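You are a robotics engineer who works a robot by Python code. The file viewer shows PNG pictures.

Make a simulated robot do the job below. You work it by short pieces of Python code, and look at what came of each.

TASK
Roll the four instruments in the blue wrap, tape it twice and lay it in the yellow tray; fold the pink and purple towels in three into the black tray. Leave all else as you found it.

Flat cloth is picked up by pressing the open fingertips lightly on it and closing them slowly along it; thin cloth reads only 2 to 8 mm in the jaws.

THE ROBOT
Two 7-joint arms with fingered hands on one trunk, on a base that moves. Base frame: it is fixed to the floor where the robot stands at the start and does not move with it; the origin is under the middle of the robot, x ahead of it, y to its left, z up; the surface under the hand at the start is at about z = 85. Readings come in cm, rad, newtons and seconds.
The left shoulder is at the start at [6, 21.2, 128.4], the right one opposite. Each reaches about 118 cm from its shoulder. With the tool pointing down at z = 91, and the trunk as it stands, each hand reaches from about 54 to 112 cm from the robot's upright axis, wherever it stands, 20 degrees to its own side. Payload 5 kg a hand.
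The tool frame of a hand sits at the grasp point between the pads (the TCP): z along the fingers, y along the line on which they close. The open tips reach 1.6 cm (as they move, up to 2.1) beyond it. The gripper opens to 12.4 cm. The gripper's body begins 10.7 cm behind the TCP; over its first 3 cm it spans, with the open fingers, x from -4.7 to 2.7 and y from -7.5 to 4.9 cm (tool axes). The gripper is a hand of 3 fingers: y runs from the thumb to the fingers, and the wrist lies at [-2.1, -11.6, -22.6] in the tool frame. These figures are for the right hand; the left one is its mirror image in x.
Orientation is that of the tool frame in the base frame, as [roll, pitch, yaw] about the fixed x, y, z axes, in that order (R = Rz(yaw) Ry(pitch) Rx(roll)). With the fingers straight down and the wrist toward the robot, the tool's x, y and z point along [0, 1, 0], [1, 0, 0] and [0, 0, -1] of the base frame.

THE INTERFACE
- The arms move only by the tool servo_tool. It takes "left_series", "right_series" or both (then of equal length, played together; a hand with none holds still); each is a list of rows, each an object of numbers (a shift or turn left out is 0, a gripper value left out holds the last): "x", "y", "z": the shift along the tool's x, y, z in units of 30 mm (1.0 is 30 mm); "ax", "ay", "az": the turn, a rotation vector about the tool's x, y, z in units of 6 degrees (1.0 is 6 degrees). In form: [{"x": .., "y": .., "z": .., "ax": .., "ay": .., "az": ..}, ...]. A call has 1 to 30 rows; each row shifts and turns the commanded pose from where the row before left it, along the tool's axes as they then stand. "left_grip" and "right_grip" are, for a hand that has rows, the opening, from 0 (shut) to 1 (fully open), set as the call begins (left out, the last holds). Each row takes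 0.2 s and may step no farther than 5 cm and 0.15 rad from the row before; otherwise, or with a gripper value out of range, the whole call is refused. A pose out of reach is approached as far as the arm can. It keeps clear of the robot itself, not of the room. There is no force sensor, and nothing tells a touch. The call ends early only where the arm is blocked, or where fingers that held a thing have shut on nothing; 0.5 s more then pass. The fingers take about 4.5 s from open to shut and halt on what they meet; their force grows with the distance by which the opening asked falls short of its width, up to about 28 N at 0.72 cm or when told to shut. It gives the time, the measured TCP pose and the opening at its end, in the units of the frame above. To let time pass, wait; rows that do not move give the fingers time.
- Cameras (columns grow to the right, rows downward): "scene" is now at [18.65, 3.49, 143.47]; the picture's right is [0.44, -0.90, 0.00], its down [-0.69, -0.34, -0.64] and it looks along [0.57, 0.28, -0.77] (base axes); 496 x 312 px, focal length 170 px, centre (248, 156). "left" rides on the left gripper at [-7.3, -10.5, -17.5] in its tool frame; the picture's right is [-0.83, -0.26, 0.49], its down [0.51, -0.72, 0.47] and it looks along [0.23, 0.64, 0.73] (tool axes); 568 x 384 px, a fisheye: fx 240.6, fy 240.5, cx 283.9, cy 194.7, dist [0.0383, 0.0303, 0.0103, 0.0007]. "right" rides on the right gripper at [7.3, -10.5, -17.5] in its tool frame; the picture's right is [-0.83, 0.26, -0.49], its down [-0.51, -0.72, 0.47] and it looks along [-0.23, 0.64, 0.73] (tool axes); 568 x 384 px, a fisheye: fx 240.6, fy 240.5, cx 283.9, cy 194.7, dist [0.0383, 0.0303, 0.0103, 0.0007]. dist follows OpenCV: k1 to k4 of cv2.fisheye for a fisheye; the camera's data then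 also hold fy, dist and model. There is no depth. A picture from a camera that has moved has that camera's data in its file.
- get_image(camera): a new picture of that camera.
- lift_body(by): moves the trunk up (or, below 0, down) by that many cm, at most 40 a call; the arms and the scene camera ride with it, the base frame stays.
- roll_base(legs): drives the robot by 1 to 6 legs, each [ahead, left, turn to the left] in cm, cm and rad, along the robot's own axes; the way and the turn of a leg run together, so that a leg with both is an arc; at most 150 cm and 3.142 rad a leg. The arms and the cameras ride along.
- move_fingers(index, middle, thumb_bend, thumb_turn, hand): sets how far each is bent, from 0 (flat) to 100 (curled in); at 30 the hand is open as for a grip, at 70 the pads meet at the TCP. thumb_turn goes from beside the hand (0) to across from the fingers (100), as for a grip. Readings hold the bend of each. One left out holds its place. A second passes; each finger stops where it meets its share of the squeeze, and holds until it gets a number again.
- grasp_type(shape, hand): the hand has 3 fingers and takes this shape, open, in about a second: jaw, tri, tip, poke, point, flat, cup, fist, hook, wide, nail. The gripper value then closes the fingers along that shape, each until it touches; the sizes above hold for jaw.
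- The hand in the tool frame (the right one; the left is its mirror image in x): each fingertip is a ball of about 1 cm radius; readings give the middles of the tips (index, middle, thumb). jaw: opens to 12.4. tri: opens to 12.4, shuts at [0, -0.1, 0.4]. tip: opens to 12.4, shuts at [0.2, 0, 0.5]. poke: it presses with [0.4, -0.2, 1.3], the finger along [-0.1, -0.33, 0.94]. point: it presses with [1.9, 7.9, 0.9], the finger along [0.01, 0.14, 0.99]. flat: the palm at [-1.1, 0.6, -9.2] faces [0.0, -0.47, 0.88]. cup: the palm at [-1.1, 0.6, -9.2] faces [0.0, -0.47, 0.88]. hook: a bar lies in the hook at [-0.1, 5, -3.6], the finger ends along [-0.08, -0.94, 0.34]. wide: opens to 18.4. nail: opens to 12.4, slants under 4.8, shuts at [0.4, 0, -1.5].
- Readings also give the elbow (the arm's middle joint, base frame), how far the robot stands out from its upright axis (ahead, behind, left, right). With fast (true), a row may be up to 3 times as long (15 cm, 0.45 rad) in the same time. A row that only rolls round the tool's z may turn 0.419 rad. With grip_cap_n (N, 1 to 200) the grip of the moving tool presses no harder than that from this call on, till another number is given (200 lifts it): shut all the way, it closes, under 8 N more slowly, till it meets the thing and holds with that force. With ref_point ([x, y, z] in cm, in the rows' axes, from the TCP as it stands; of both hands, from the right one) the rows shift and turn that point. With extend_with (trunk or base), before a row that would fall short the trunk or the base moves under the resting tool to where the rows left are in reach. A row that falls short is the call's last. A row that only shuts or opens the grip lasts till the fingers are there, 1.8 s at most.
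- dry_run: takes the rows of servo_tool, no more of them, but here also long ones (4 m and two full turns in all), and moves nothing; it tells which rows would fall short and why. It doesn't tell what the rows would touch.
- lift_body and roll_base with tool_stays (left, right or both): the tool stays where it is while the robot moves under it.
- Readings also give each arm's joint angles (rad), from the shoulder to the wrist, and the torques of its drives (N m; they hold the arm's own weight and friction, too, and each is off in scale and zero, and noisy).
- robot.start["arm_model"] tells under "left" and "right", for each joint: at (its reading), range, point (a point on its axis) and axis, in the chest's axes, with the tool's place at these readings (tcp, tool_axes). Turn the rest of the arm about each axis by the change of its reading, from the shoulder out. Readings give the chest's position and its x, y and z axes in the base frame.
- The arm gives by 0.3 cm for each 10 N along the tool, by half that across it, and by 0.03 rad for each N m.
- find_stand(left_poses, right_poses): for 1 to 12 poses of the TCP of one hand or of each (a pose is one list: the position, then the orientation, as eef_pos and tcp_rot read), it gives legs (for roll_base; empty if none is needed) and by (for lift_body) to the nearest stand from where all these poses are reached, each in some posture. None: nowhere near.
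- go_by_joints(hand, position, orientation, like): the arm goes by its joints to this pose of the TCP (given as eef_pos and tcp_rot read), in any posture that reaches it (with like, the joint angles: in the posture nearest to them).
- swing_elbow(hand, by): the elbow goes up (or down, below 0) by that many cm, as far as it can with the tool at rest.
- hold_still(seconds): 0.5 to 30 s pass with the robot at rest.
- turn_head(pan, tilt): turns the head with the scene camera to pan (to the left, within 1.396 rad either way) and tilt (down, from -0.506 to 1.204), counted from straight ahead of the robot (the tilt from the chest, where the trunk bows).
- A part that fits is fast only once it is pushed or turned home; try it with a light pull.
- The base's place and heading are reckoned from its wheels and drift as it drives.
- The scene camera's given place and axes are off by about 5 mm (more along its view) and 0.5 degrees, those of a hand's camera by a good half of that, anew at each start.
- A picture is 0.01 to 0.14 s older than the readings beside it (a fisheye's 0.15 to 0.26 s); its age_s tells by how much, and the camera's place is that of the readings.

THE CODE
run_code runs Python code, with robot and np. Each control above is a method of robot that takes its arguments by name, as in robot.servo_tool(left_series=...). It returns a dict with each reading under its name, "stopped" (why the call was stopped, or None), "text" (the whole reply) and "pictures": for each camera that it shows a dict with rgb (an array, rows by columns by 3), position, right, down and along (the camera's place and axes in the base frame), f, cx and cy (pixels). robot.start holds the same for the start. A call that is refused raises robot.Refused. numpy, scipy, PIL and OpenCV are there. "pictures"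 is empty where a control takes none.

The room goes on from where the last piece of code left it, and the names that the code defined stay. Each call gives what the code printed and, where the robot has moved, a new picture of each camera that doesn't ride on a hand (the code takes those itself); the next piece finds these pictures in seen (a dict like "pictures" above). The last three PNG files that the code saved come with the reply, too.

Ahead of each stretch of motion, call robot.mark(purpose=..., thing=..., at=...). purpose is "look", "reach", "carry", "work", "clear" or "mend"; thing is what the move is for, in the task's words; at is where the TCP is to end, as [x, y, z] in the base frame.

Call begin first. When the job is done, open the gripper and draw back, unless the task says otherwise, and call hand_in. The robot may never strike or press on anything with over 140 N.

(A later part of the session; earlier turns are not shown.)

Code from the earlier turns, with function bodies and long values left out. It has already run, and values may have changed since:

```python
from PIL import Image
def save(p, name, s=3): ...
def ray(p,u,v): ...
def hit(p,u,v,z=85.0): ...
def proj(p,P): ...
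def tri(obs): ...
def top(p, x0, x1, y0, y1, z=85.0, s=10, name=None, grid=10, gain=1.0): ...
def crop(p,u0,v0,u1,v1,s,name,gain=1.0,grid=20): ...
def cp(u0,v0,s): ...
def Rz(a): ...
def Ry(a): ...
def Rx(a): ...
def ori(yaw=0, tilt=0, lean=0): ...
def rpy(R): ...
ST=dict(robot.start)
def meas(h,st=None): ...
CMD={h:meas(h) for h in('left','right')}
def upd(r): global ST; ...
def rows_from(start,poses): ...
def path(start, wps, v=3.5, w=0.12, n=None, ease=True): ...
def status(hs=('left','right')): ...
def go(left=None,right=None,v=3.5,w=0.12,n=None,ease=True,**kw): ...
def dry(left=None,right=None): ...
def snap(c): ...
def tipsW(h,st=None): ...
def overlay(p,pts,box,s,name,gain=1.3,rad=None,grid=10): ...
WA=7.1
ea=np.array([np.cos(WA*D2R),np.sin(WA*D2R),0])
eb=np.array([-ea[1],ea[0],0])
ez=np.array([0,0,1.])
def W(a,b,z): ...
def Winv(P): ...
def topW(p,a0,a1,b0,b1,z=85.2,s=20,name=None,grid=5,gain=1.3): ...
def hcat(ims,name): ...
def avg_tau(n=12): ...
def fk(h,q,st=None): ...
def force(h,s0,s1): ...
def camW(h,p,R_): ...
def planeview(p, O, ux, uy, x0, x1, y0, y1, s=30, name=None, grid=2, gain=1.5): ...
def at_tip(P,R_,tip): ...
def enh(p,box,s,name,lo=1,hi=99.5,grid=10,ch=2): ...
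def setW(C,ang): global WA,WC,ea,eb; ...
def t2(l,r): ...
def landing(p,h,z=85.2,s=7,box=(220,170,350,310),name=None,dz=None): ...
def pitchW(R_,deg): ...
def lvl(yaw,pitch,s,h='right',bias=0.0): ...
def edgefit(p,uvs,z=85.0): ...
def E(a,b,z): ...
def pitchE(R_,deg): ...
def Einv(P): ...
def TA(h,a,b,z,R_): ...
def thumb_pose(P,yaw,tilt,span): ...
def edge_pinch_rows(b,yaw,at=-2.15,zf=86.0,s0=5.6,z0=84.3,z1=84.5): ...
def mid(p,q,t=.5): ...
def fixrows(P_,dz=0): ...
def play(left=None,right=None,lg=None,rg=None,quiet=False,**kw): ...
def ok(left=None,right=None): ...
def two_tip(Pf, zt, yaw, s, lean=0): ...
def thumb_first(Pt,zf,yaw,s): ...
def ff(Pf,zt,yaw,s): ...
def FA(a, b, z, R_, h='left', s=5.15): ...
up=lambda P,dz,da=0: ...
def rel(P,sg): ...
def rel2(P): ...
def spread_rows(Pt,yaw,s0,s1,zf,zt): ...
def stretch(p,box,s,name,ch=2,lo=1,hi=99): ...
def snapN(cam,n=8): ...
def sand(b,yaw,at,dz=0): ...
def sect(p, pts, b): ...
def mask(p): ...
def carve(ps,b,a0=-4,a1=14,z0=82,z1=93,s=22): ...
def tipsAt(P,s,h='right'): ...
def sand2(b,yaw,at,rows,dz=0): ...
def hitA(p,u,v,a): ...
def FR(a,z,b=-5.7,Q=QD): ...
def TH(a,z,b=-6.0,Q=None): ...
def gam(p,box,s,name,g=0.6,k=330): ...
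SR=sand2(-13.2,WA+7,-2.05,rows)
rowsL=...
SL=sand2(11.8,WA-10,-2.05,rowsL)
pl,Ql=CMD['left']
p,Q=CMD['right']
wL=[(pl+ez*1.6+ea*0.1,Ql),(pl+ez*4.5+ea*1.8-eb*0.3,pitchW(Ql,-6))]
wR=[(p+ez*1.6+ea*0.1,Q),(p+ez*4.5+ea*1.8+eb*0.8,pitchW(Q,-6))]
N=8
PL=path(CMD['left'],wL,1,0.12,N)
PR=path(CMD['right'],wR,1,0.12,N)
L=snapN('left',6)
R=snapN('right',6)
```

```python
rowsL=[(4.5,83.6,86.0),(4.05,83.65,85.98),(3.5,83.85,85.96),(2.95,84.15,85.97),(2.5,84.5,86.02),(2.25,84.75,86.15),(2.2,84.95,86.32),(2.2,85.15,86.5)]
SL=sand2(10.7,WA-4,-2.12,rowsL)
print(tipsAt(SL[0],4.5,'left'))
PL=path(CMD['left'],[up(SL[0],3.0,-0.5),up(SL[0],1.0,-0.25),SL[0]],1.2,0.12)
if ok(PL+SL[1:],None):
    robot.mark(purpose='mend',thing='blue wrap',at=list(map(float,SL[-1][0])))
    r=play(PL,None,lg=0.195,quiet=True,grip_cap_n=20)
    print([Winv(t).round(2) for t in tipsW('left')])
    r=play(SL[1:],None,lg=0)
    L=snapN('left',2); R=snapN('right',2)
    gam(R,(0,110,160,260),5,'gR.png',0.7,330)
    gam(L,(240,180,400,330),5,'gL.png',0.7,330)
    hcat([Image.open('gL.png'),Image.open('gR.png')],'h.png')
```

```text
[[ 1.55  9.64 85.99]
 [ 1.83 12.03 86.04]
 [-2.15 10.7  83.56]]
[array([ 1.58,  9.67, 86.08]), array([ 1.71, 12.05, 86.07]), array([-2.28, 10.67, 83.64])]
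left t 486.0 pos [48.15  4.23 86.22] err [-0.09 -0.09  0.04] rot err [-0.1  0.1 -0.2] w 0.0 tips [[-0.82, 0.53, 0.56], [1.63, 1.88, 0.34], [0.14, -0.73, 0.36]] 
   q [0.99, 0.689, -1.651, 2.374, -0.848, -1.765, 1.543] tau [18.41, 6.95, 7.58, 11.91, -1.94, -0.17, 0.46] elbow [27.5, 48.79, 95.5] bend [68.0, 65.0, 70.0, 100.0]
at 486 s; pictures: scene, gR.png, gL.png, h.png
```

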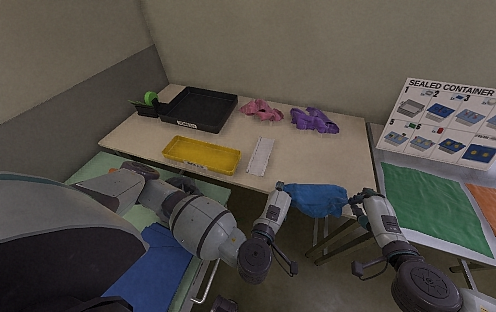

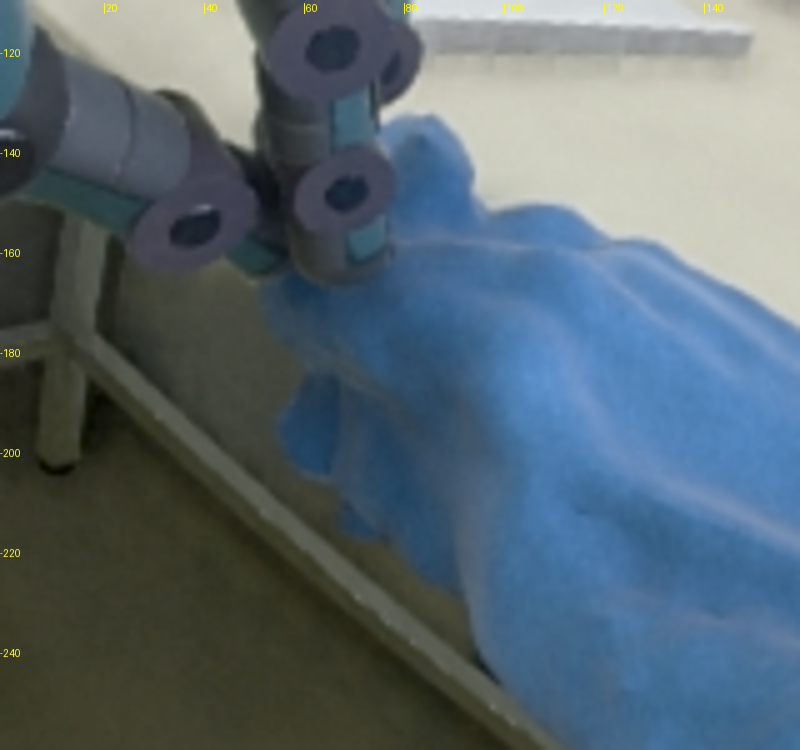

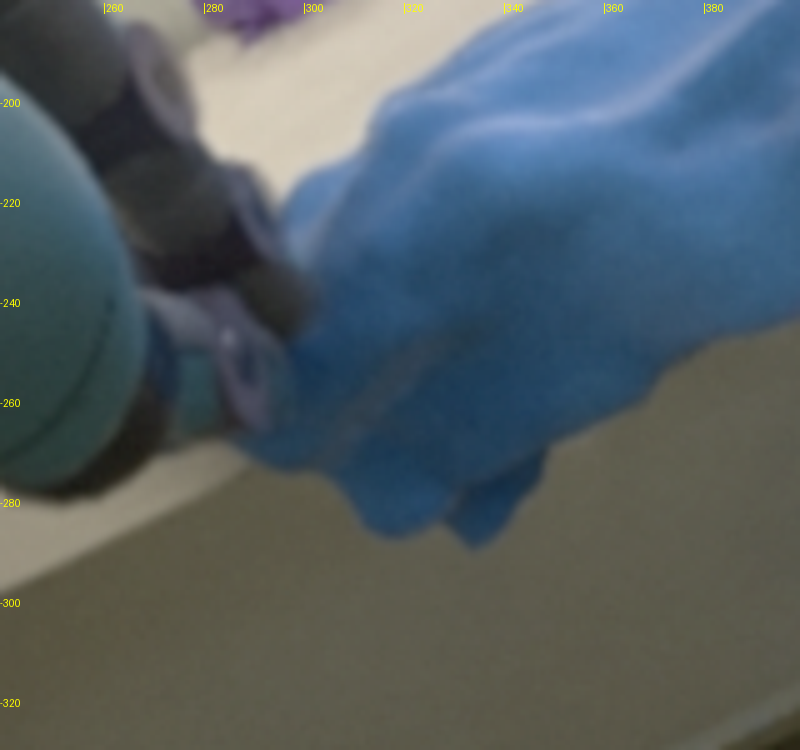

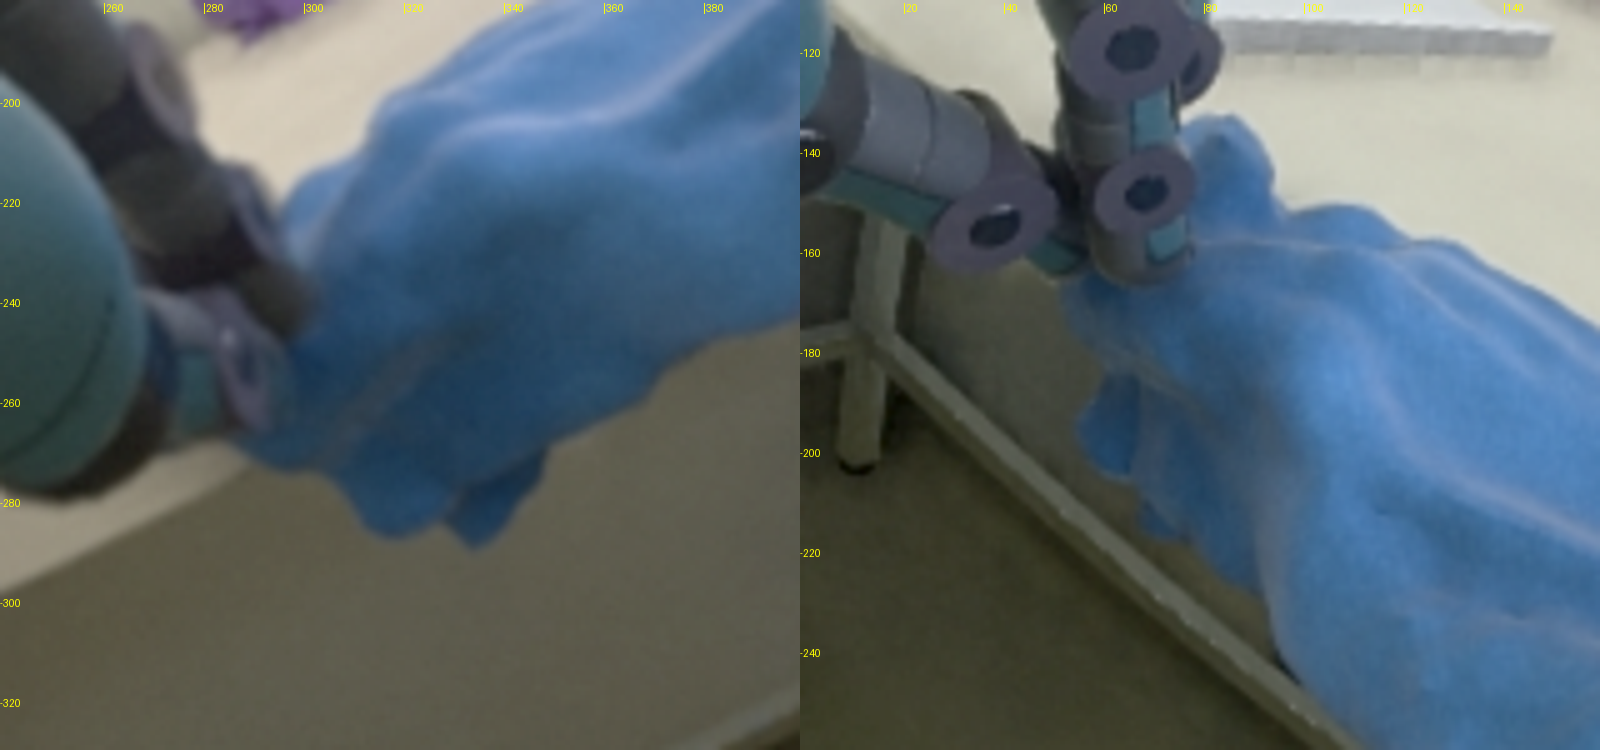

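```python
robot.mark(purpose='mend',thing='blue wrap',at=list(map(float,CMD['left'][0]+ez*4+ea*2)))
r=robot.swing_elbow(hand='left',by=14);upd(r);print(r['stopped'],ST['left_elbow'],ST['left_joint angles'])
pl,Ql=CMD['left']
wL=[(pl+ez*1.5+ea*0.3,Ql),(pl+ez*4.0+ea*2.2,pitchW(Ql,-5))]
PL=path(CMD['left'],wL,1,0.12)
if ok(PL,None):
    r=play(PL,None)
L=snapN('left',2); R=snapN('right',2)
gam(R,(0,90,300,330),4,'gR.png',0.7,330)
gam(L,(240,110,540,350),4,'gL.png',0.7,330)
```

```text
None [39.5, 45.4, 103.91] [1.384, 0.595, -2.058, 2.372, -0.654, -2.005, 1.81]
left t 490.0 pos [50.41  4.55 90.17] err [-0.01 -0.09 -0.01] rot err [ 0.1 -0.2  0. ] w 0.03 tips [[-1.3, -0.34, 0.25], [1.61, 1.47, 0.31], [0.32, 0.46, -0.16]] 
   q [1.257, 0.681, -1.758, 2.445, -0.564, -1.88, 1.621] tau [23.86, 6.52, 9.73, 10.57, -1.66, -0.16, 0.33] elbow [35.32, 48.51, 101.98] bend [72.0, 67.0, 74.0, 100.0]
at 490 s; pictures: scene, gR.png, gL.png
```

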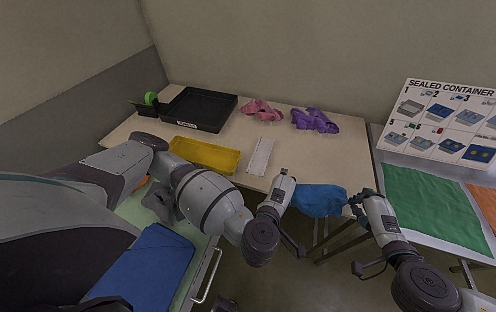

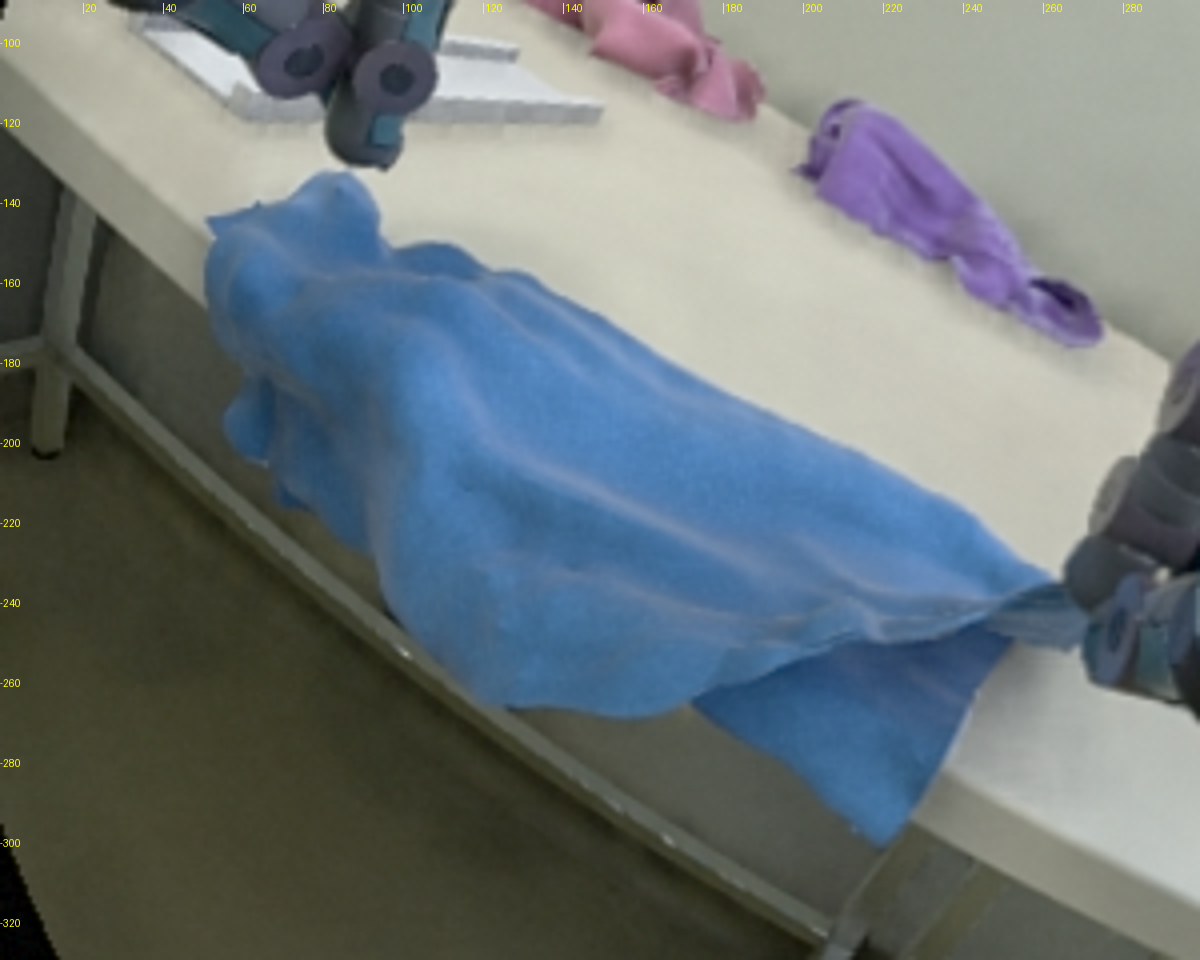

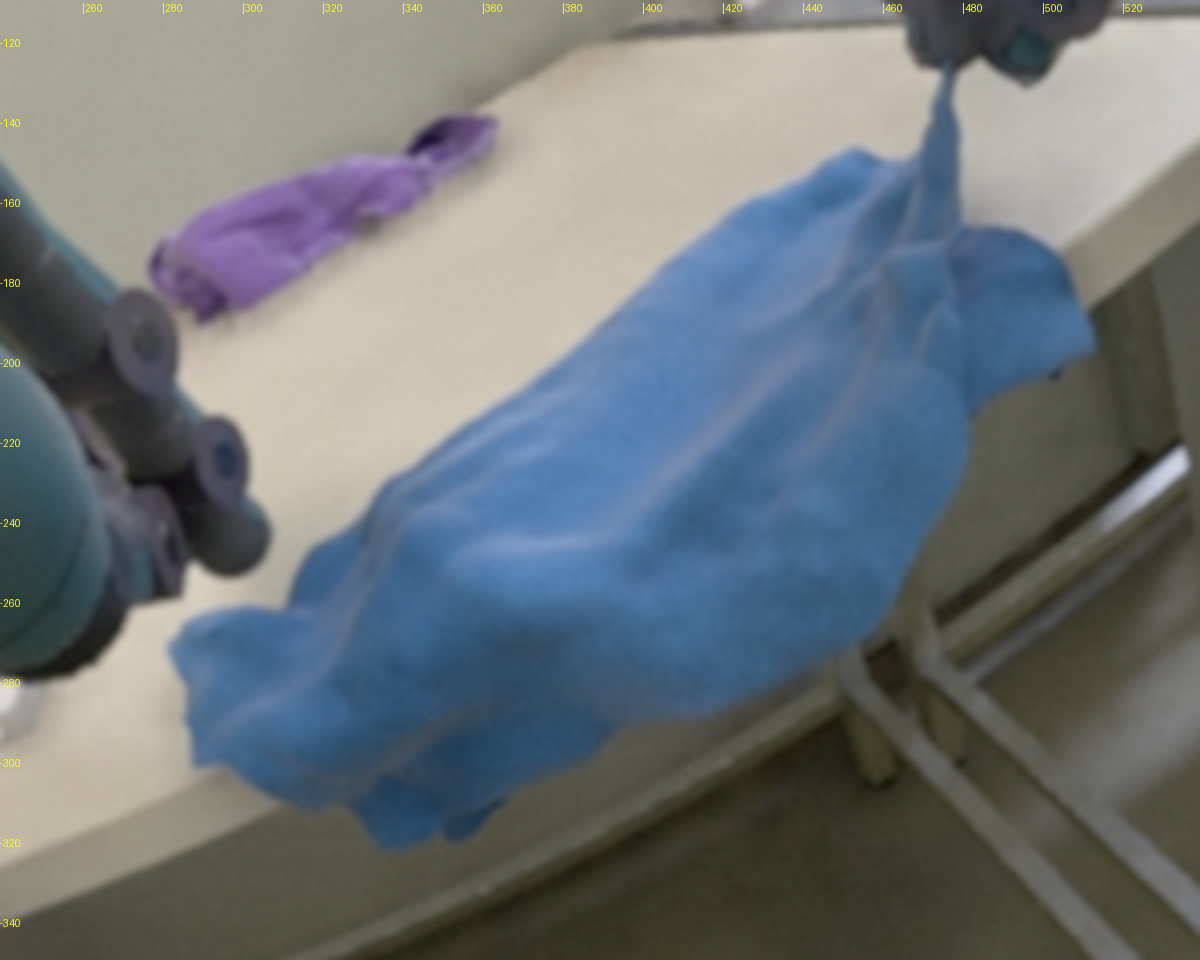

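```python
p,Q=CMD['right'];pl,Ql=CMD['left'];print(Winv(p))
wR=[(W(6,-11,94.0),pitchW(Q,-8)),(W(12,-9.5,96.0),pitchW(Q,-18)),(W(18,-8.5,93.5),pitchW(Q,-28))]
wL=[(W(3,14,95),ori(WA-16,20))]
N=14
PL=path(CMD['left'],wL,1,0.12,N);PR=path(CMD['right'],wR,1,0.12,N)
if ok(PL,PR):
    robot.mark(purpose='mend',thing='blue wrap',at=list(map(float,wR[-1][0])))
    r=play(PL,PR,lg=0.2)
L=snapN('left',3); R=snapN('right',3); S=snapN('scene',4)
gam(R,(0,110,400,384),3,'gR.png',0.8,300)
gam(L,(240,90,568,384),3,'gL.png',0.8,300)
topW(S,-6,26,-18,18,85.3,28,'tS.png',2,1.7)
```

```text
[  0.39635463 -12.32063763  90.46040948]
left hand would fall short: row 6, 7, 8, 9, 10, 11, 12, 13 (row 6: joint 4 at its end (1 is at the shoulder); short by 0.4 cm and 0.017 rad; the last pose is in reach with the trunk moved by 5.0 cm; with extend_with the robot looks for a place from which the rows are in reach)
at 490 s; pictures: scene, gR.png, gL.png, tS.png
```

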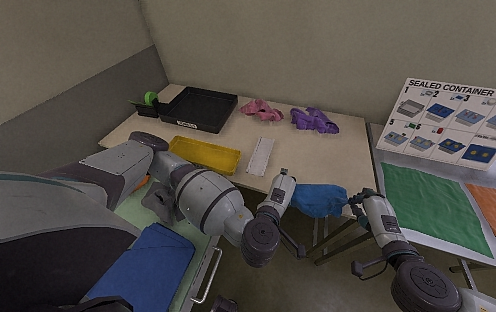

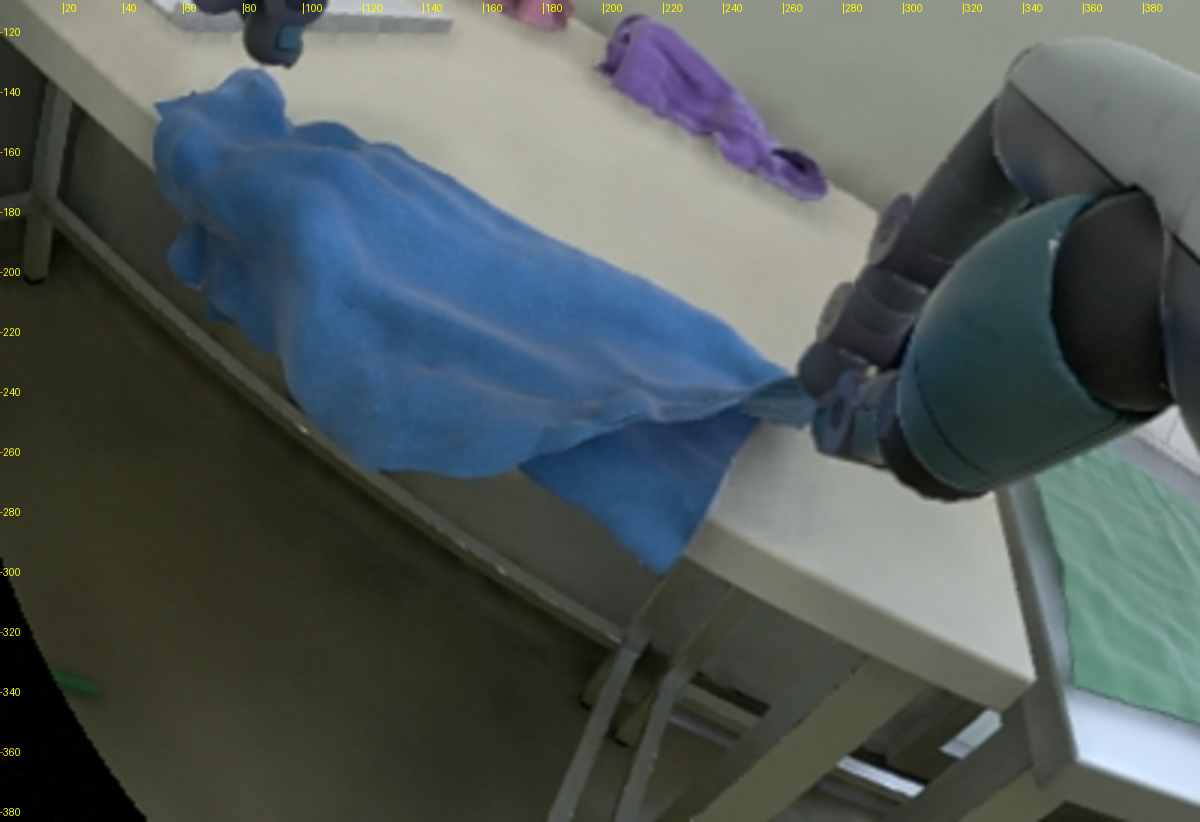

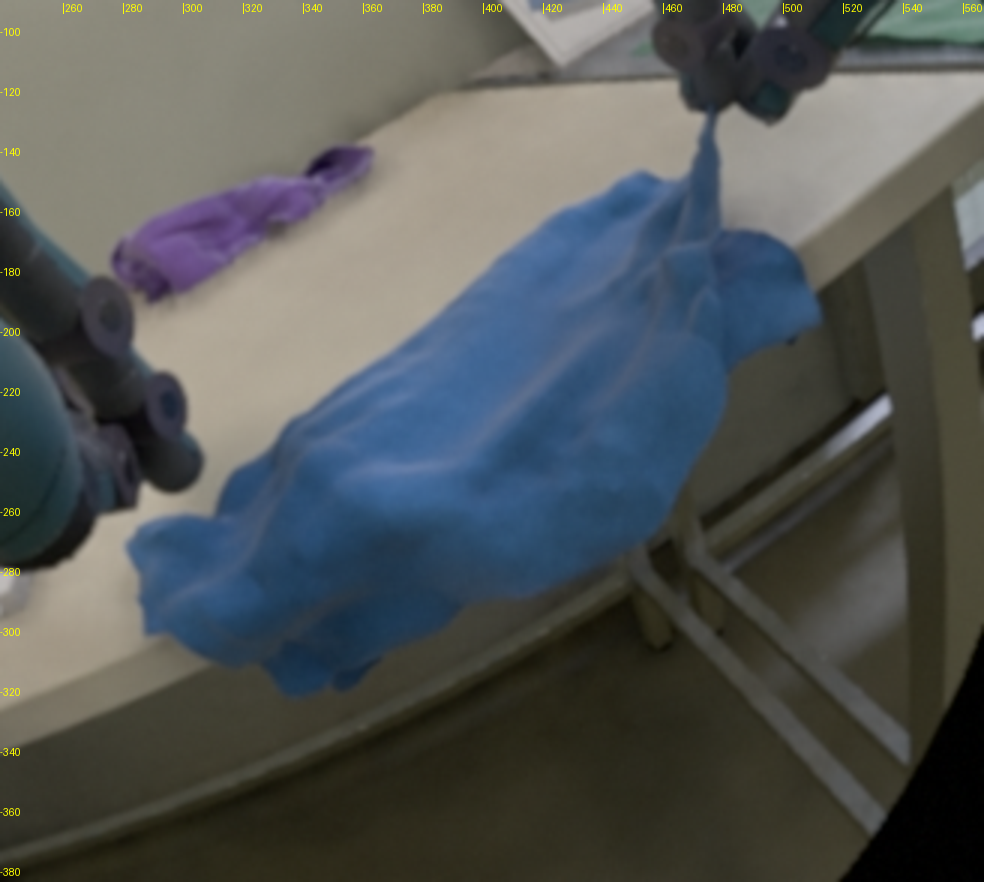

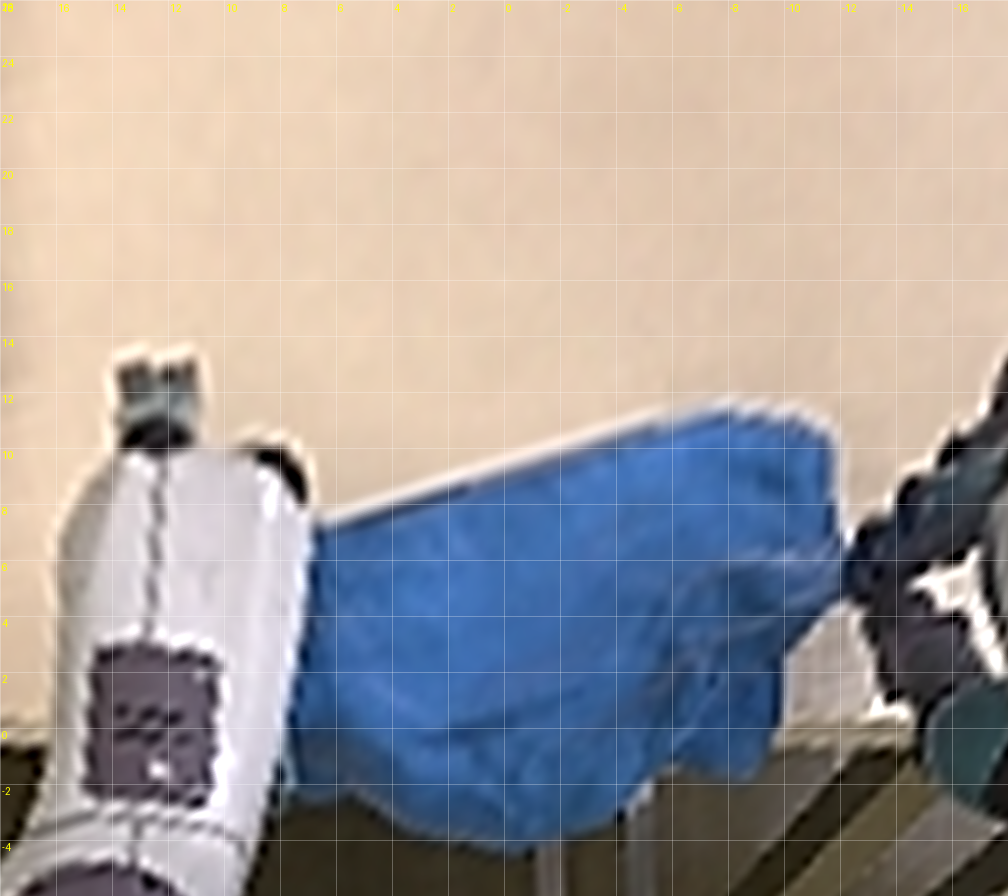

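```python
wL=[(W(8,15,95),ori(WA-16,22))]
PL=path(CMD['left'],wL,1,0.12,N);PR=path(CMD['right'],wR,1,0.12,N)
if ok(PL,PR):
    robot.mark(purpose='mend',thing='blue wrap',at=list(map(float,wR[-1][0])))
    r=play(PL,PR,lg=0.2)
L=snapN('left',3); R=snapN('right',3); S=snapN('scene',4)
gam(R,(0,110,400,384),3,'gR.png',0.8,300)
gam(L,(240,90,568,384),3,'gL.png',0.8,300)
topW(S,-6,26,-18,18,85.3,28,'tS.png',2,1.7)
```

```text
left t 493.4 pos [57.    9.85 95.  ] err [ 0.01 -0.17  0.  ] rot err [ 0.1 -0.3  0. ] w 2.57 tips [[-0.81, 2.19, 0.46], [1.59, 2.18, 0.49], [0.12, -2.39, 0.3]] 
   q [1.429, 0.96, -1.501, 2.48, 0.056, -1.41, 1.457] tau [24.4, 9.23, 14.1, 6.59, -1.61, 0.14, 0.22] elbow [32.1, 58.3, 112.69] bend [62.0, 62.0, 61.0, 100.0]
right t 493.4 pos [ 70.46 -11.77  93.44] err [ 0.1  -0.02 -0.06] rot err [ 0.1 -0.1  0.1] w 0.0 tips [[0.91, 0.83, 0.52], [-1.48, 1.63, 0.42], [-0.16, -0.35, 0.28]] 
   q [2.051, 0.881, -1.986, 2.061, 0.663, -0.848, 1.382] tau [38.38, -0.62, 18.89, 1.03, -1.46, 0.27, 0.38] elbow [39.0, -56.03, 129.29] bend [69.0, 67.0, 70.0, 100.0]
at 493 s; pictures: scene, gR.png, gL.png, tS.png
```

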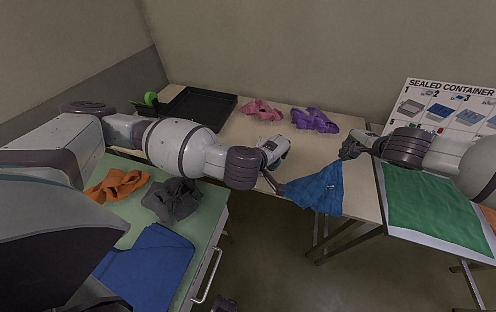

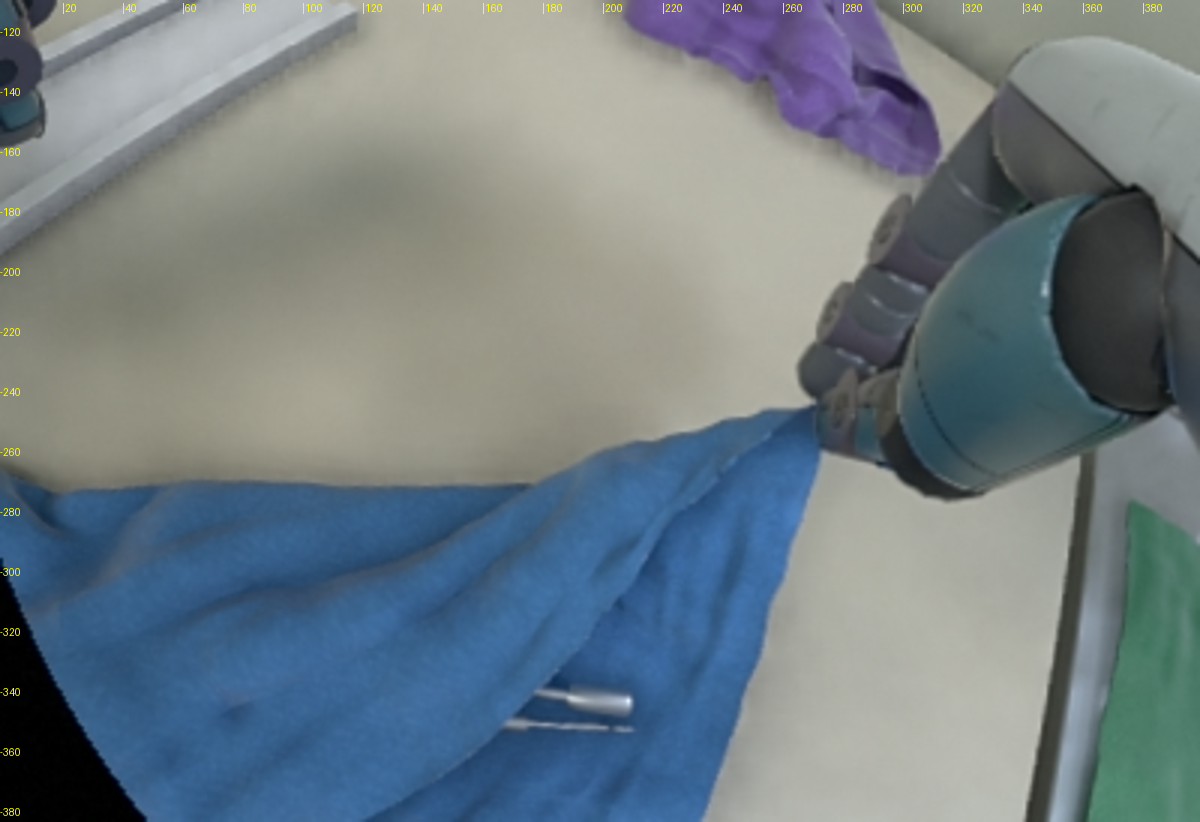

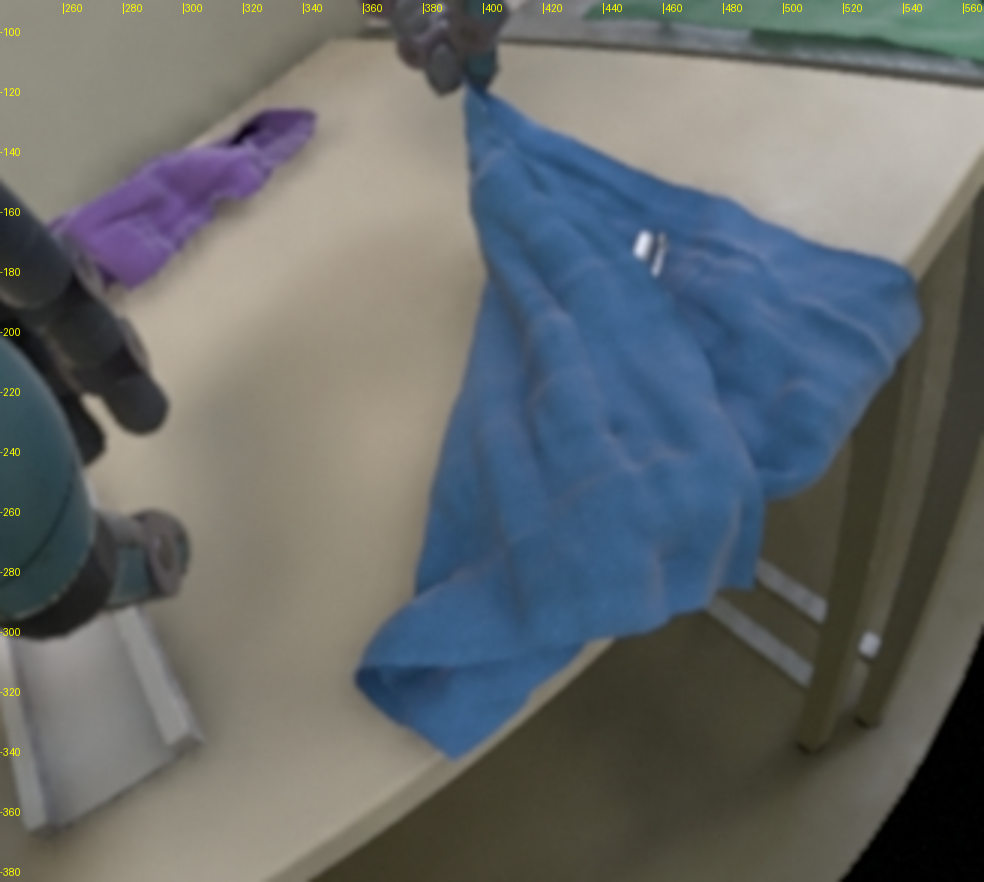

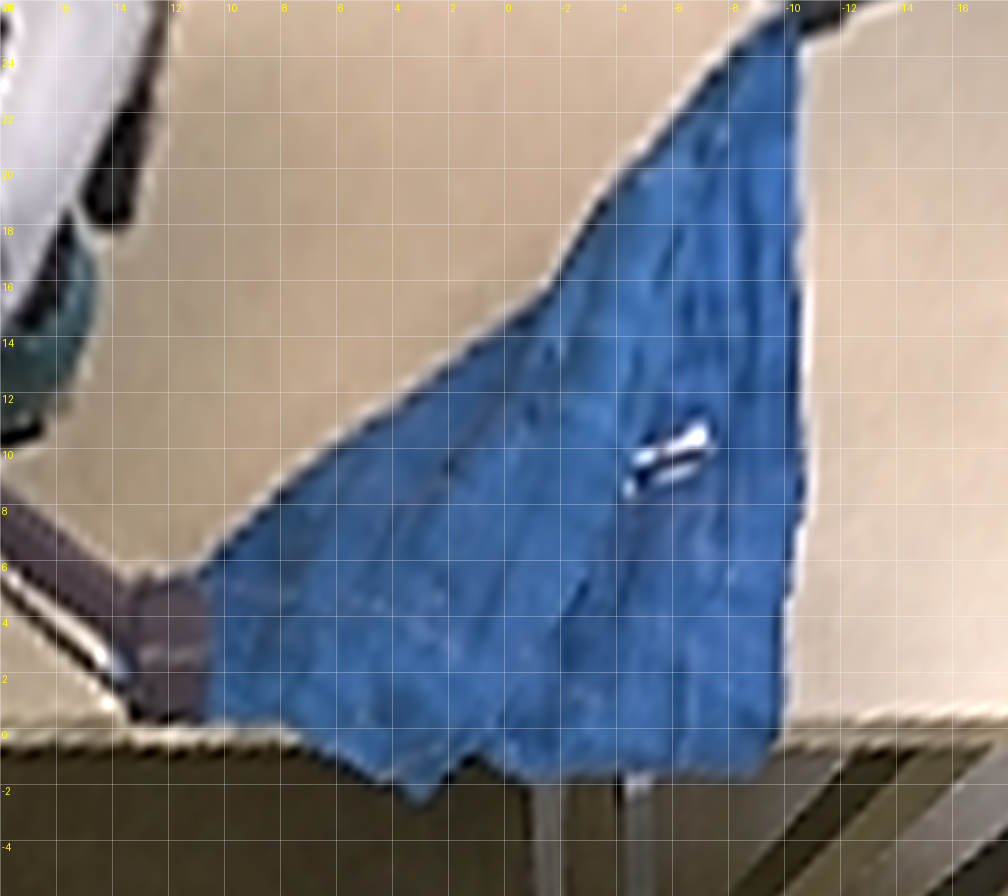

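```python
L=snapN('left',8); S=snapN('scene',12); R=snapN('right',4)
stretch(L,(350,200,550,350),6,'sL.png')
gam(S,(275,170,350,220),14,'gS.png',0.7,330)
topW(L,-6,14,-12,16,85.2,36,'tL.png',2,1.7)
```

```text
at 493 s; pictures: sL.png, gS.png, tL.png
```

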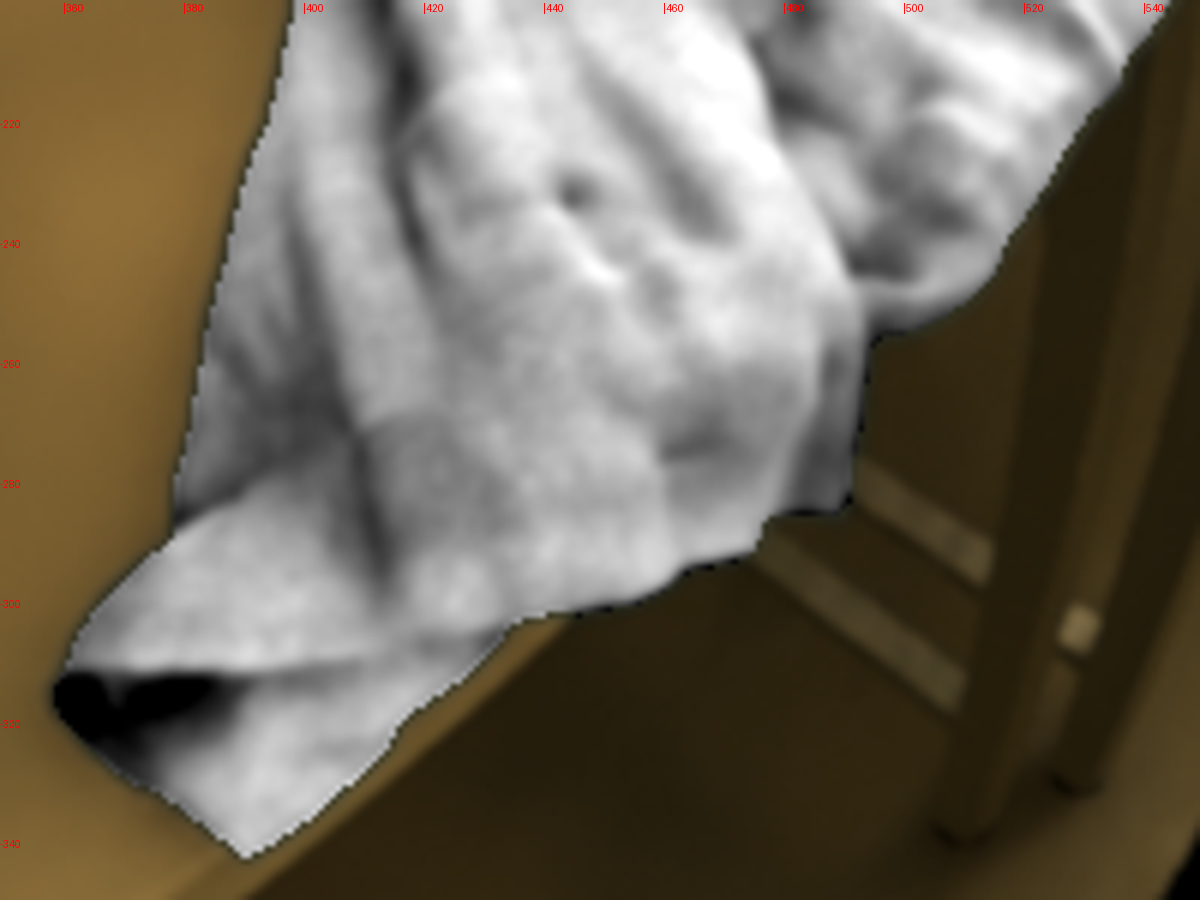

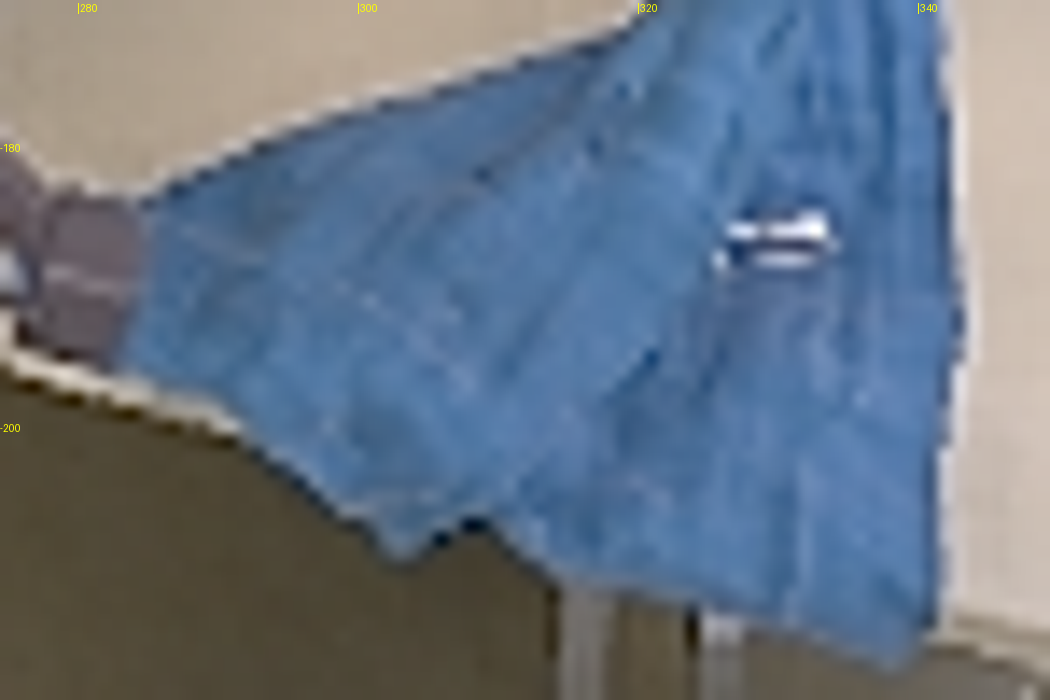

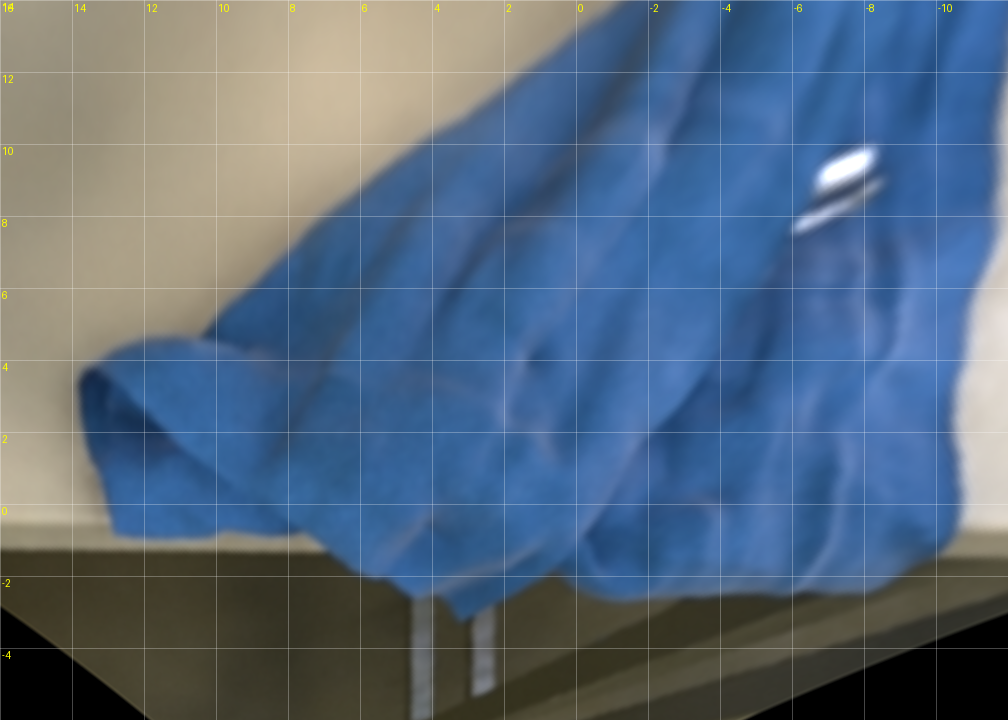

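```python
robot.mark(purpose='mend',thing='blue wrap',at=list(map(float,W(-3,3.5,86))))
r=robot.grasp_type(shape='tip',hand='left');upd(r);print(ST['left_fingertips'],ST['left_bend'],ST['left_gripper_width'])
QT=ori(WA-16,48)
P1=at_tip(W(-5.2,3.6,84.2),QT,[0,-2.6,0.35])
PL=path(CMD['left'],[(W(2,11,94),ori(WA-16,36)),(W(-2.5,5.5,89.5),QT),P1],1.2,0.12,16)
if ok(PL,None):
    r=play(PL,None,lg=0.22,grip_cap_n=10)
    print([Winv(t).round(2) for t in tipsW('left')])
    L=snapN('left',4);S=snapN('scene',4)
    gam(L,(200,130,440,340),4,'gL.png',0.8,300)
```

```text
[[-0.07, 7.16, 0.34], [1.35, -0.5, -5.14], [0.0, -7.11, 0.3]] [31.0, 90.0, 34.0, 98.0] 11.8
left hand would fall short: row 3, 4, 5, 6 (row 3: joint 4 at its end (1 is at the shoulder); short by 1.1 cm and 0.035 rad; another posture of the arm reaches the last pose; with extend_with the robot looks for a place from which the rows are in reach)
at 494 s; pictures: scene
```

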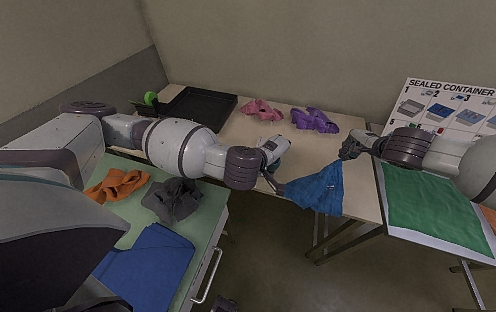

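```python
r=robot.lift_body(by=8,tool_stays='both');upd(r);print(r['stopped']);print(r['text'][-420:])
status()
PL=path(CMD['left'],[(W(2,11,94),ori(WA-16,36)),(W(-2.5,5.5,89.5),QT),P1],1.2,0.12,16)
if ok(PL,None):
    r=play(PL,None,lg=0.22,grip_cap_n=10)
    print([Winv(t).round(2) for t in tipsW('left')])
    L=snapN('left',4);S=snapN('scene',4)
    gam(L,(200,130,440,340),4,'gL.png',0.8,300)
```

```text
None
724, 0.768, -2.073, 1.852, 0.559, -0.705, 1.463]
right_joint torques: [43.09, -0.07, 17.58, 1.39, -1.35, 0.13, 0.25]
right_elbow: [37.8, -52.1, 135.2]
trunk travel left (down, up): [-55.4, 0.9]
robot x, y, heading: [-0.08, 0.11, -0.002]
stands out: [78.0, 26.0, 65.0, 61.0]
chest position: [-0.75, -0.02, 137.43]
chest axes: [[0.9876, 0.0, -0.1571], [0.0, 1.0, 0.0], [0.1571, 0.0, 0.9876]]
head pan, tilt: [0.459, 0.883]
left t 496.3 pos [56.92  9.92 94.82] err [-0.07 -0.1  -0.18] rot err [-0.1  0.3 -0.1] w 11.77 tips [[0.02, 7.12, 0.24], [1.37, -0.44, -5.64], [-0.05, -7.34, 0.17]] 
   q [1.201, 0.913, -1.658, 2.267, -0.056, -1.243, 1.569] tau [27.87, 8.9, 14.94, 7.13, -1.4, -0.07, 0.21] elbow [28.71, 56.79, 120.69] bend [30.0, 93.0, 34.0, 97.0]
right t 496.3 pos [ 70.37 -11.77  93.21] err [ 0.01 -0.02 -0.29] rot err [-0.2  0.4  0.1] w 0.0 tips [[0.91, 0.83, 0.52], [-1.48, 1.63, 0.42], [-0.16, -0.35, 0.28]] 
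   q [1.724, 0.768, -2.073, 1.852, 0.559, -0.705, 1.463] tau [43.09, -0.07, 17.58, 1.39, -1.35, 0.13, 0.25] elbow [37.8, -52.1, 135.2] bend [69.0, 67.0, 70.0, 100.0]
left t 500.4 pos [47.05 -3.45 86.35] err [-0.04 -0.05 -0.02] rot err [ 0.3  0.1 -0.2] w 2.94 tips [[-0.19, 2.25, 0.57], [1.28, -0.36, -5.66], [0.0, -2.58, 0.3]] 
   q [0.857, 0.579, -1.84, 2.077, -0.935, -1.566, 1.759] tau [21.94, 4.41, 10.1, 12.01, -1.71, -0.51, 0.27] elbow [27.4, 44.5, 104.4] bend [61.0, 93.0, 61.0, 100.0]
[array([-2.02,  2.42, 87.63]), array([-7.74,  5.6 , 89.89]), array([-5.27,  3.58, 84.24])]
at 500 s; pictures: scene, gL.png
```

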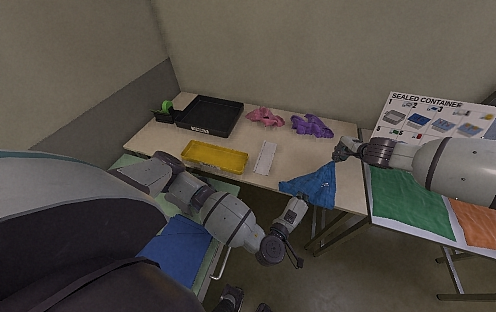

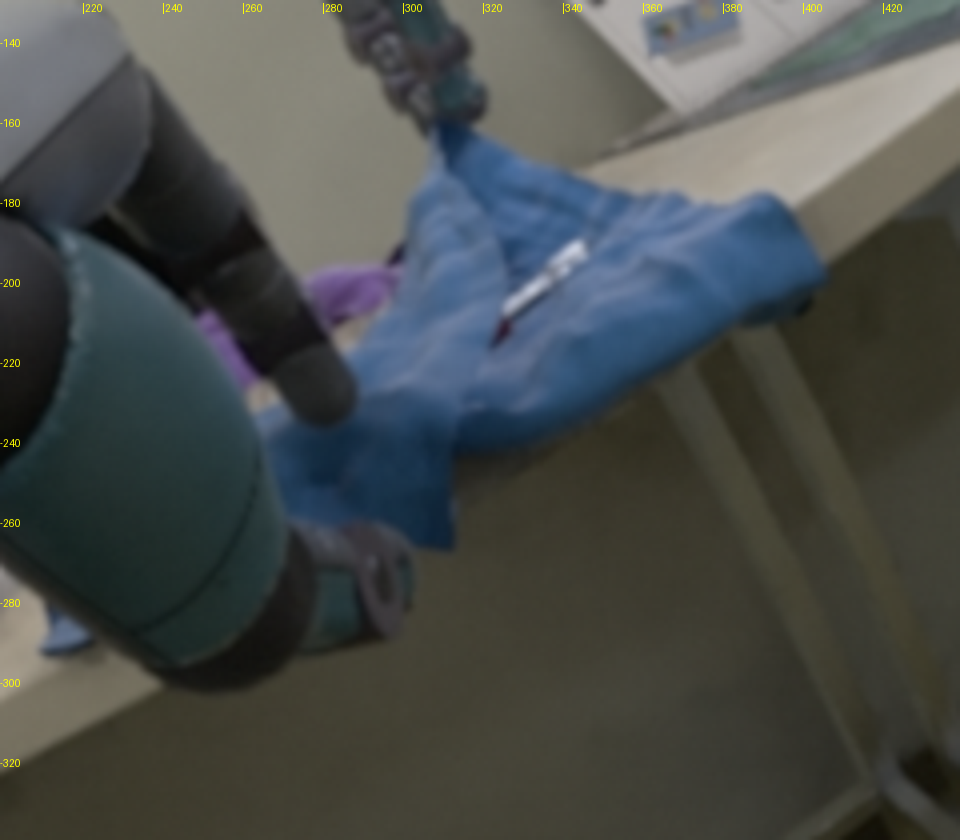

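```python
Rq=ori(WA-16,22);c0=np.array([57.0,9.85,95.0])+Rq@np.array([-7.3,-10.5,-17.5])
d0=W(-3.2,3.3,85.2)-c0;d0/=np.linalg.norm(d0)
def rayd(p,u,v):
    d=ray(p,u,v); d=d[-1] if isinstance(d,tuple) else d; return np.array(d)/np.linalg.norm(d)
def meet(c0,d0,c1,d1):
    t=np.linalg.lstsq(np.c_[d0,-d1],c1-c0,rcond=None)[0];a=c0+t[0]*d0;b=c1+t[1]*d1
    return (a+b)/2,np.linalg.norm(a-b)
P,e=meet(c0,d0,np.array(L['position']),rayd(L,312,266));print(Winv(P),e)
for uv in [(312,266),(312,243),(325,242),(350,232)]:
    print(uv,[hitA(L,*uv,a) for a in (-1.0,-1.6,-2.2,-2.8)])
gam(S,(270,165,350,230),12,'gS.png',0.7,330)
```

```text
[-2.35395225  2.05020077 82.42246976] 0.22022434131610447
(312, 266) [array([-1.  ,  1.97, 82.01]), array([-1.6 ,  1.96, 82.22]), array([-2.2 ,  1.95, 82.42]), array([-2.8 ,  1.95, 82.62])]
(312, 243) [array([-1.  ,  0.7 , 84.11]), array([-1.6 ,  0.72, 84.26]), array([-2.2 ,  0.75, 84.42]), array([-2.8 ,  0.77, 84.57])]
(325, 242) [array([-1.  , -0.49, 83.45]), array([-1.6 , -0.44, 83.62]), array([-2.2 , -0.38, 83.79]), array([-2.8 , -0.33, 83.95])]
(350, 232) [array([-1.  , -3.28, 82.85]), array([-1.6 , -3.16, 83.04]), array([-2.2 , -3.04, 83.22]), array([-2.8 , -2.92, 83.4 ])]
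at 500 s; pictures: gS.png
```

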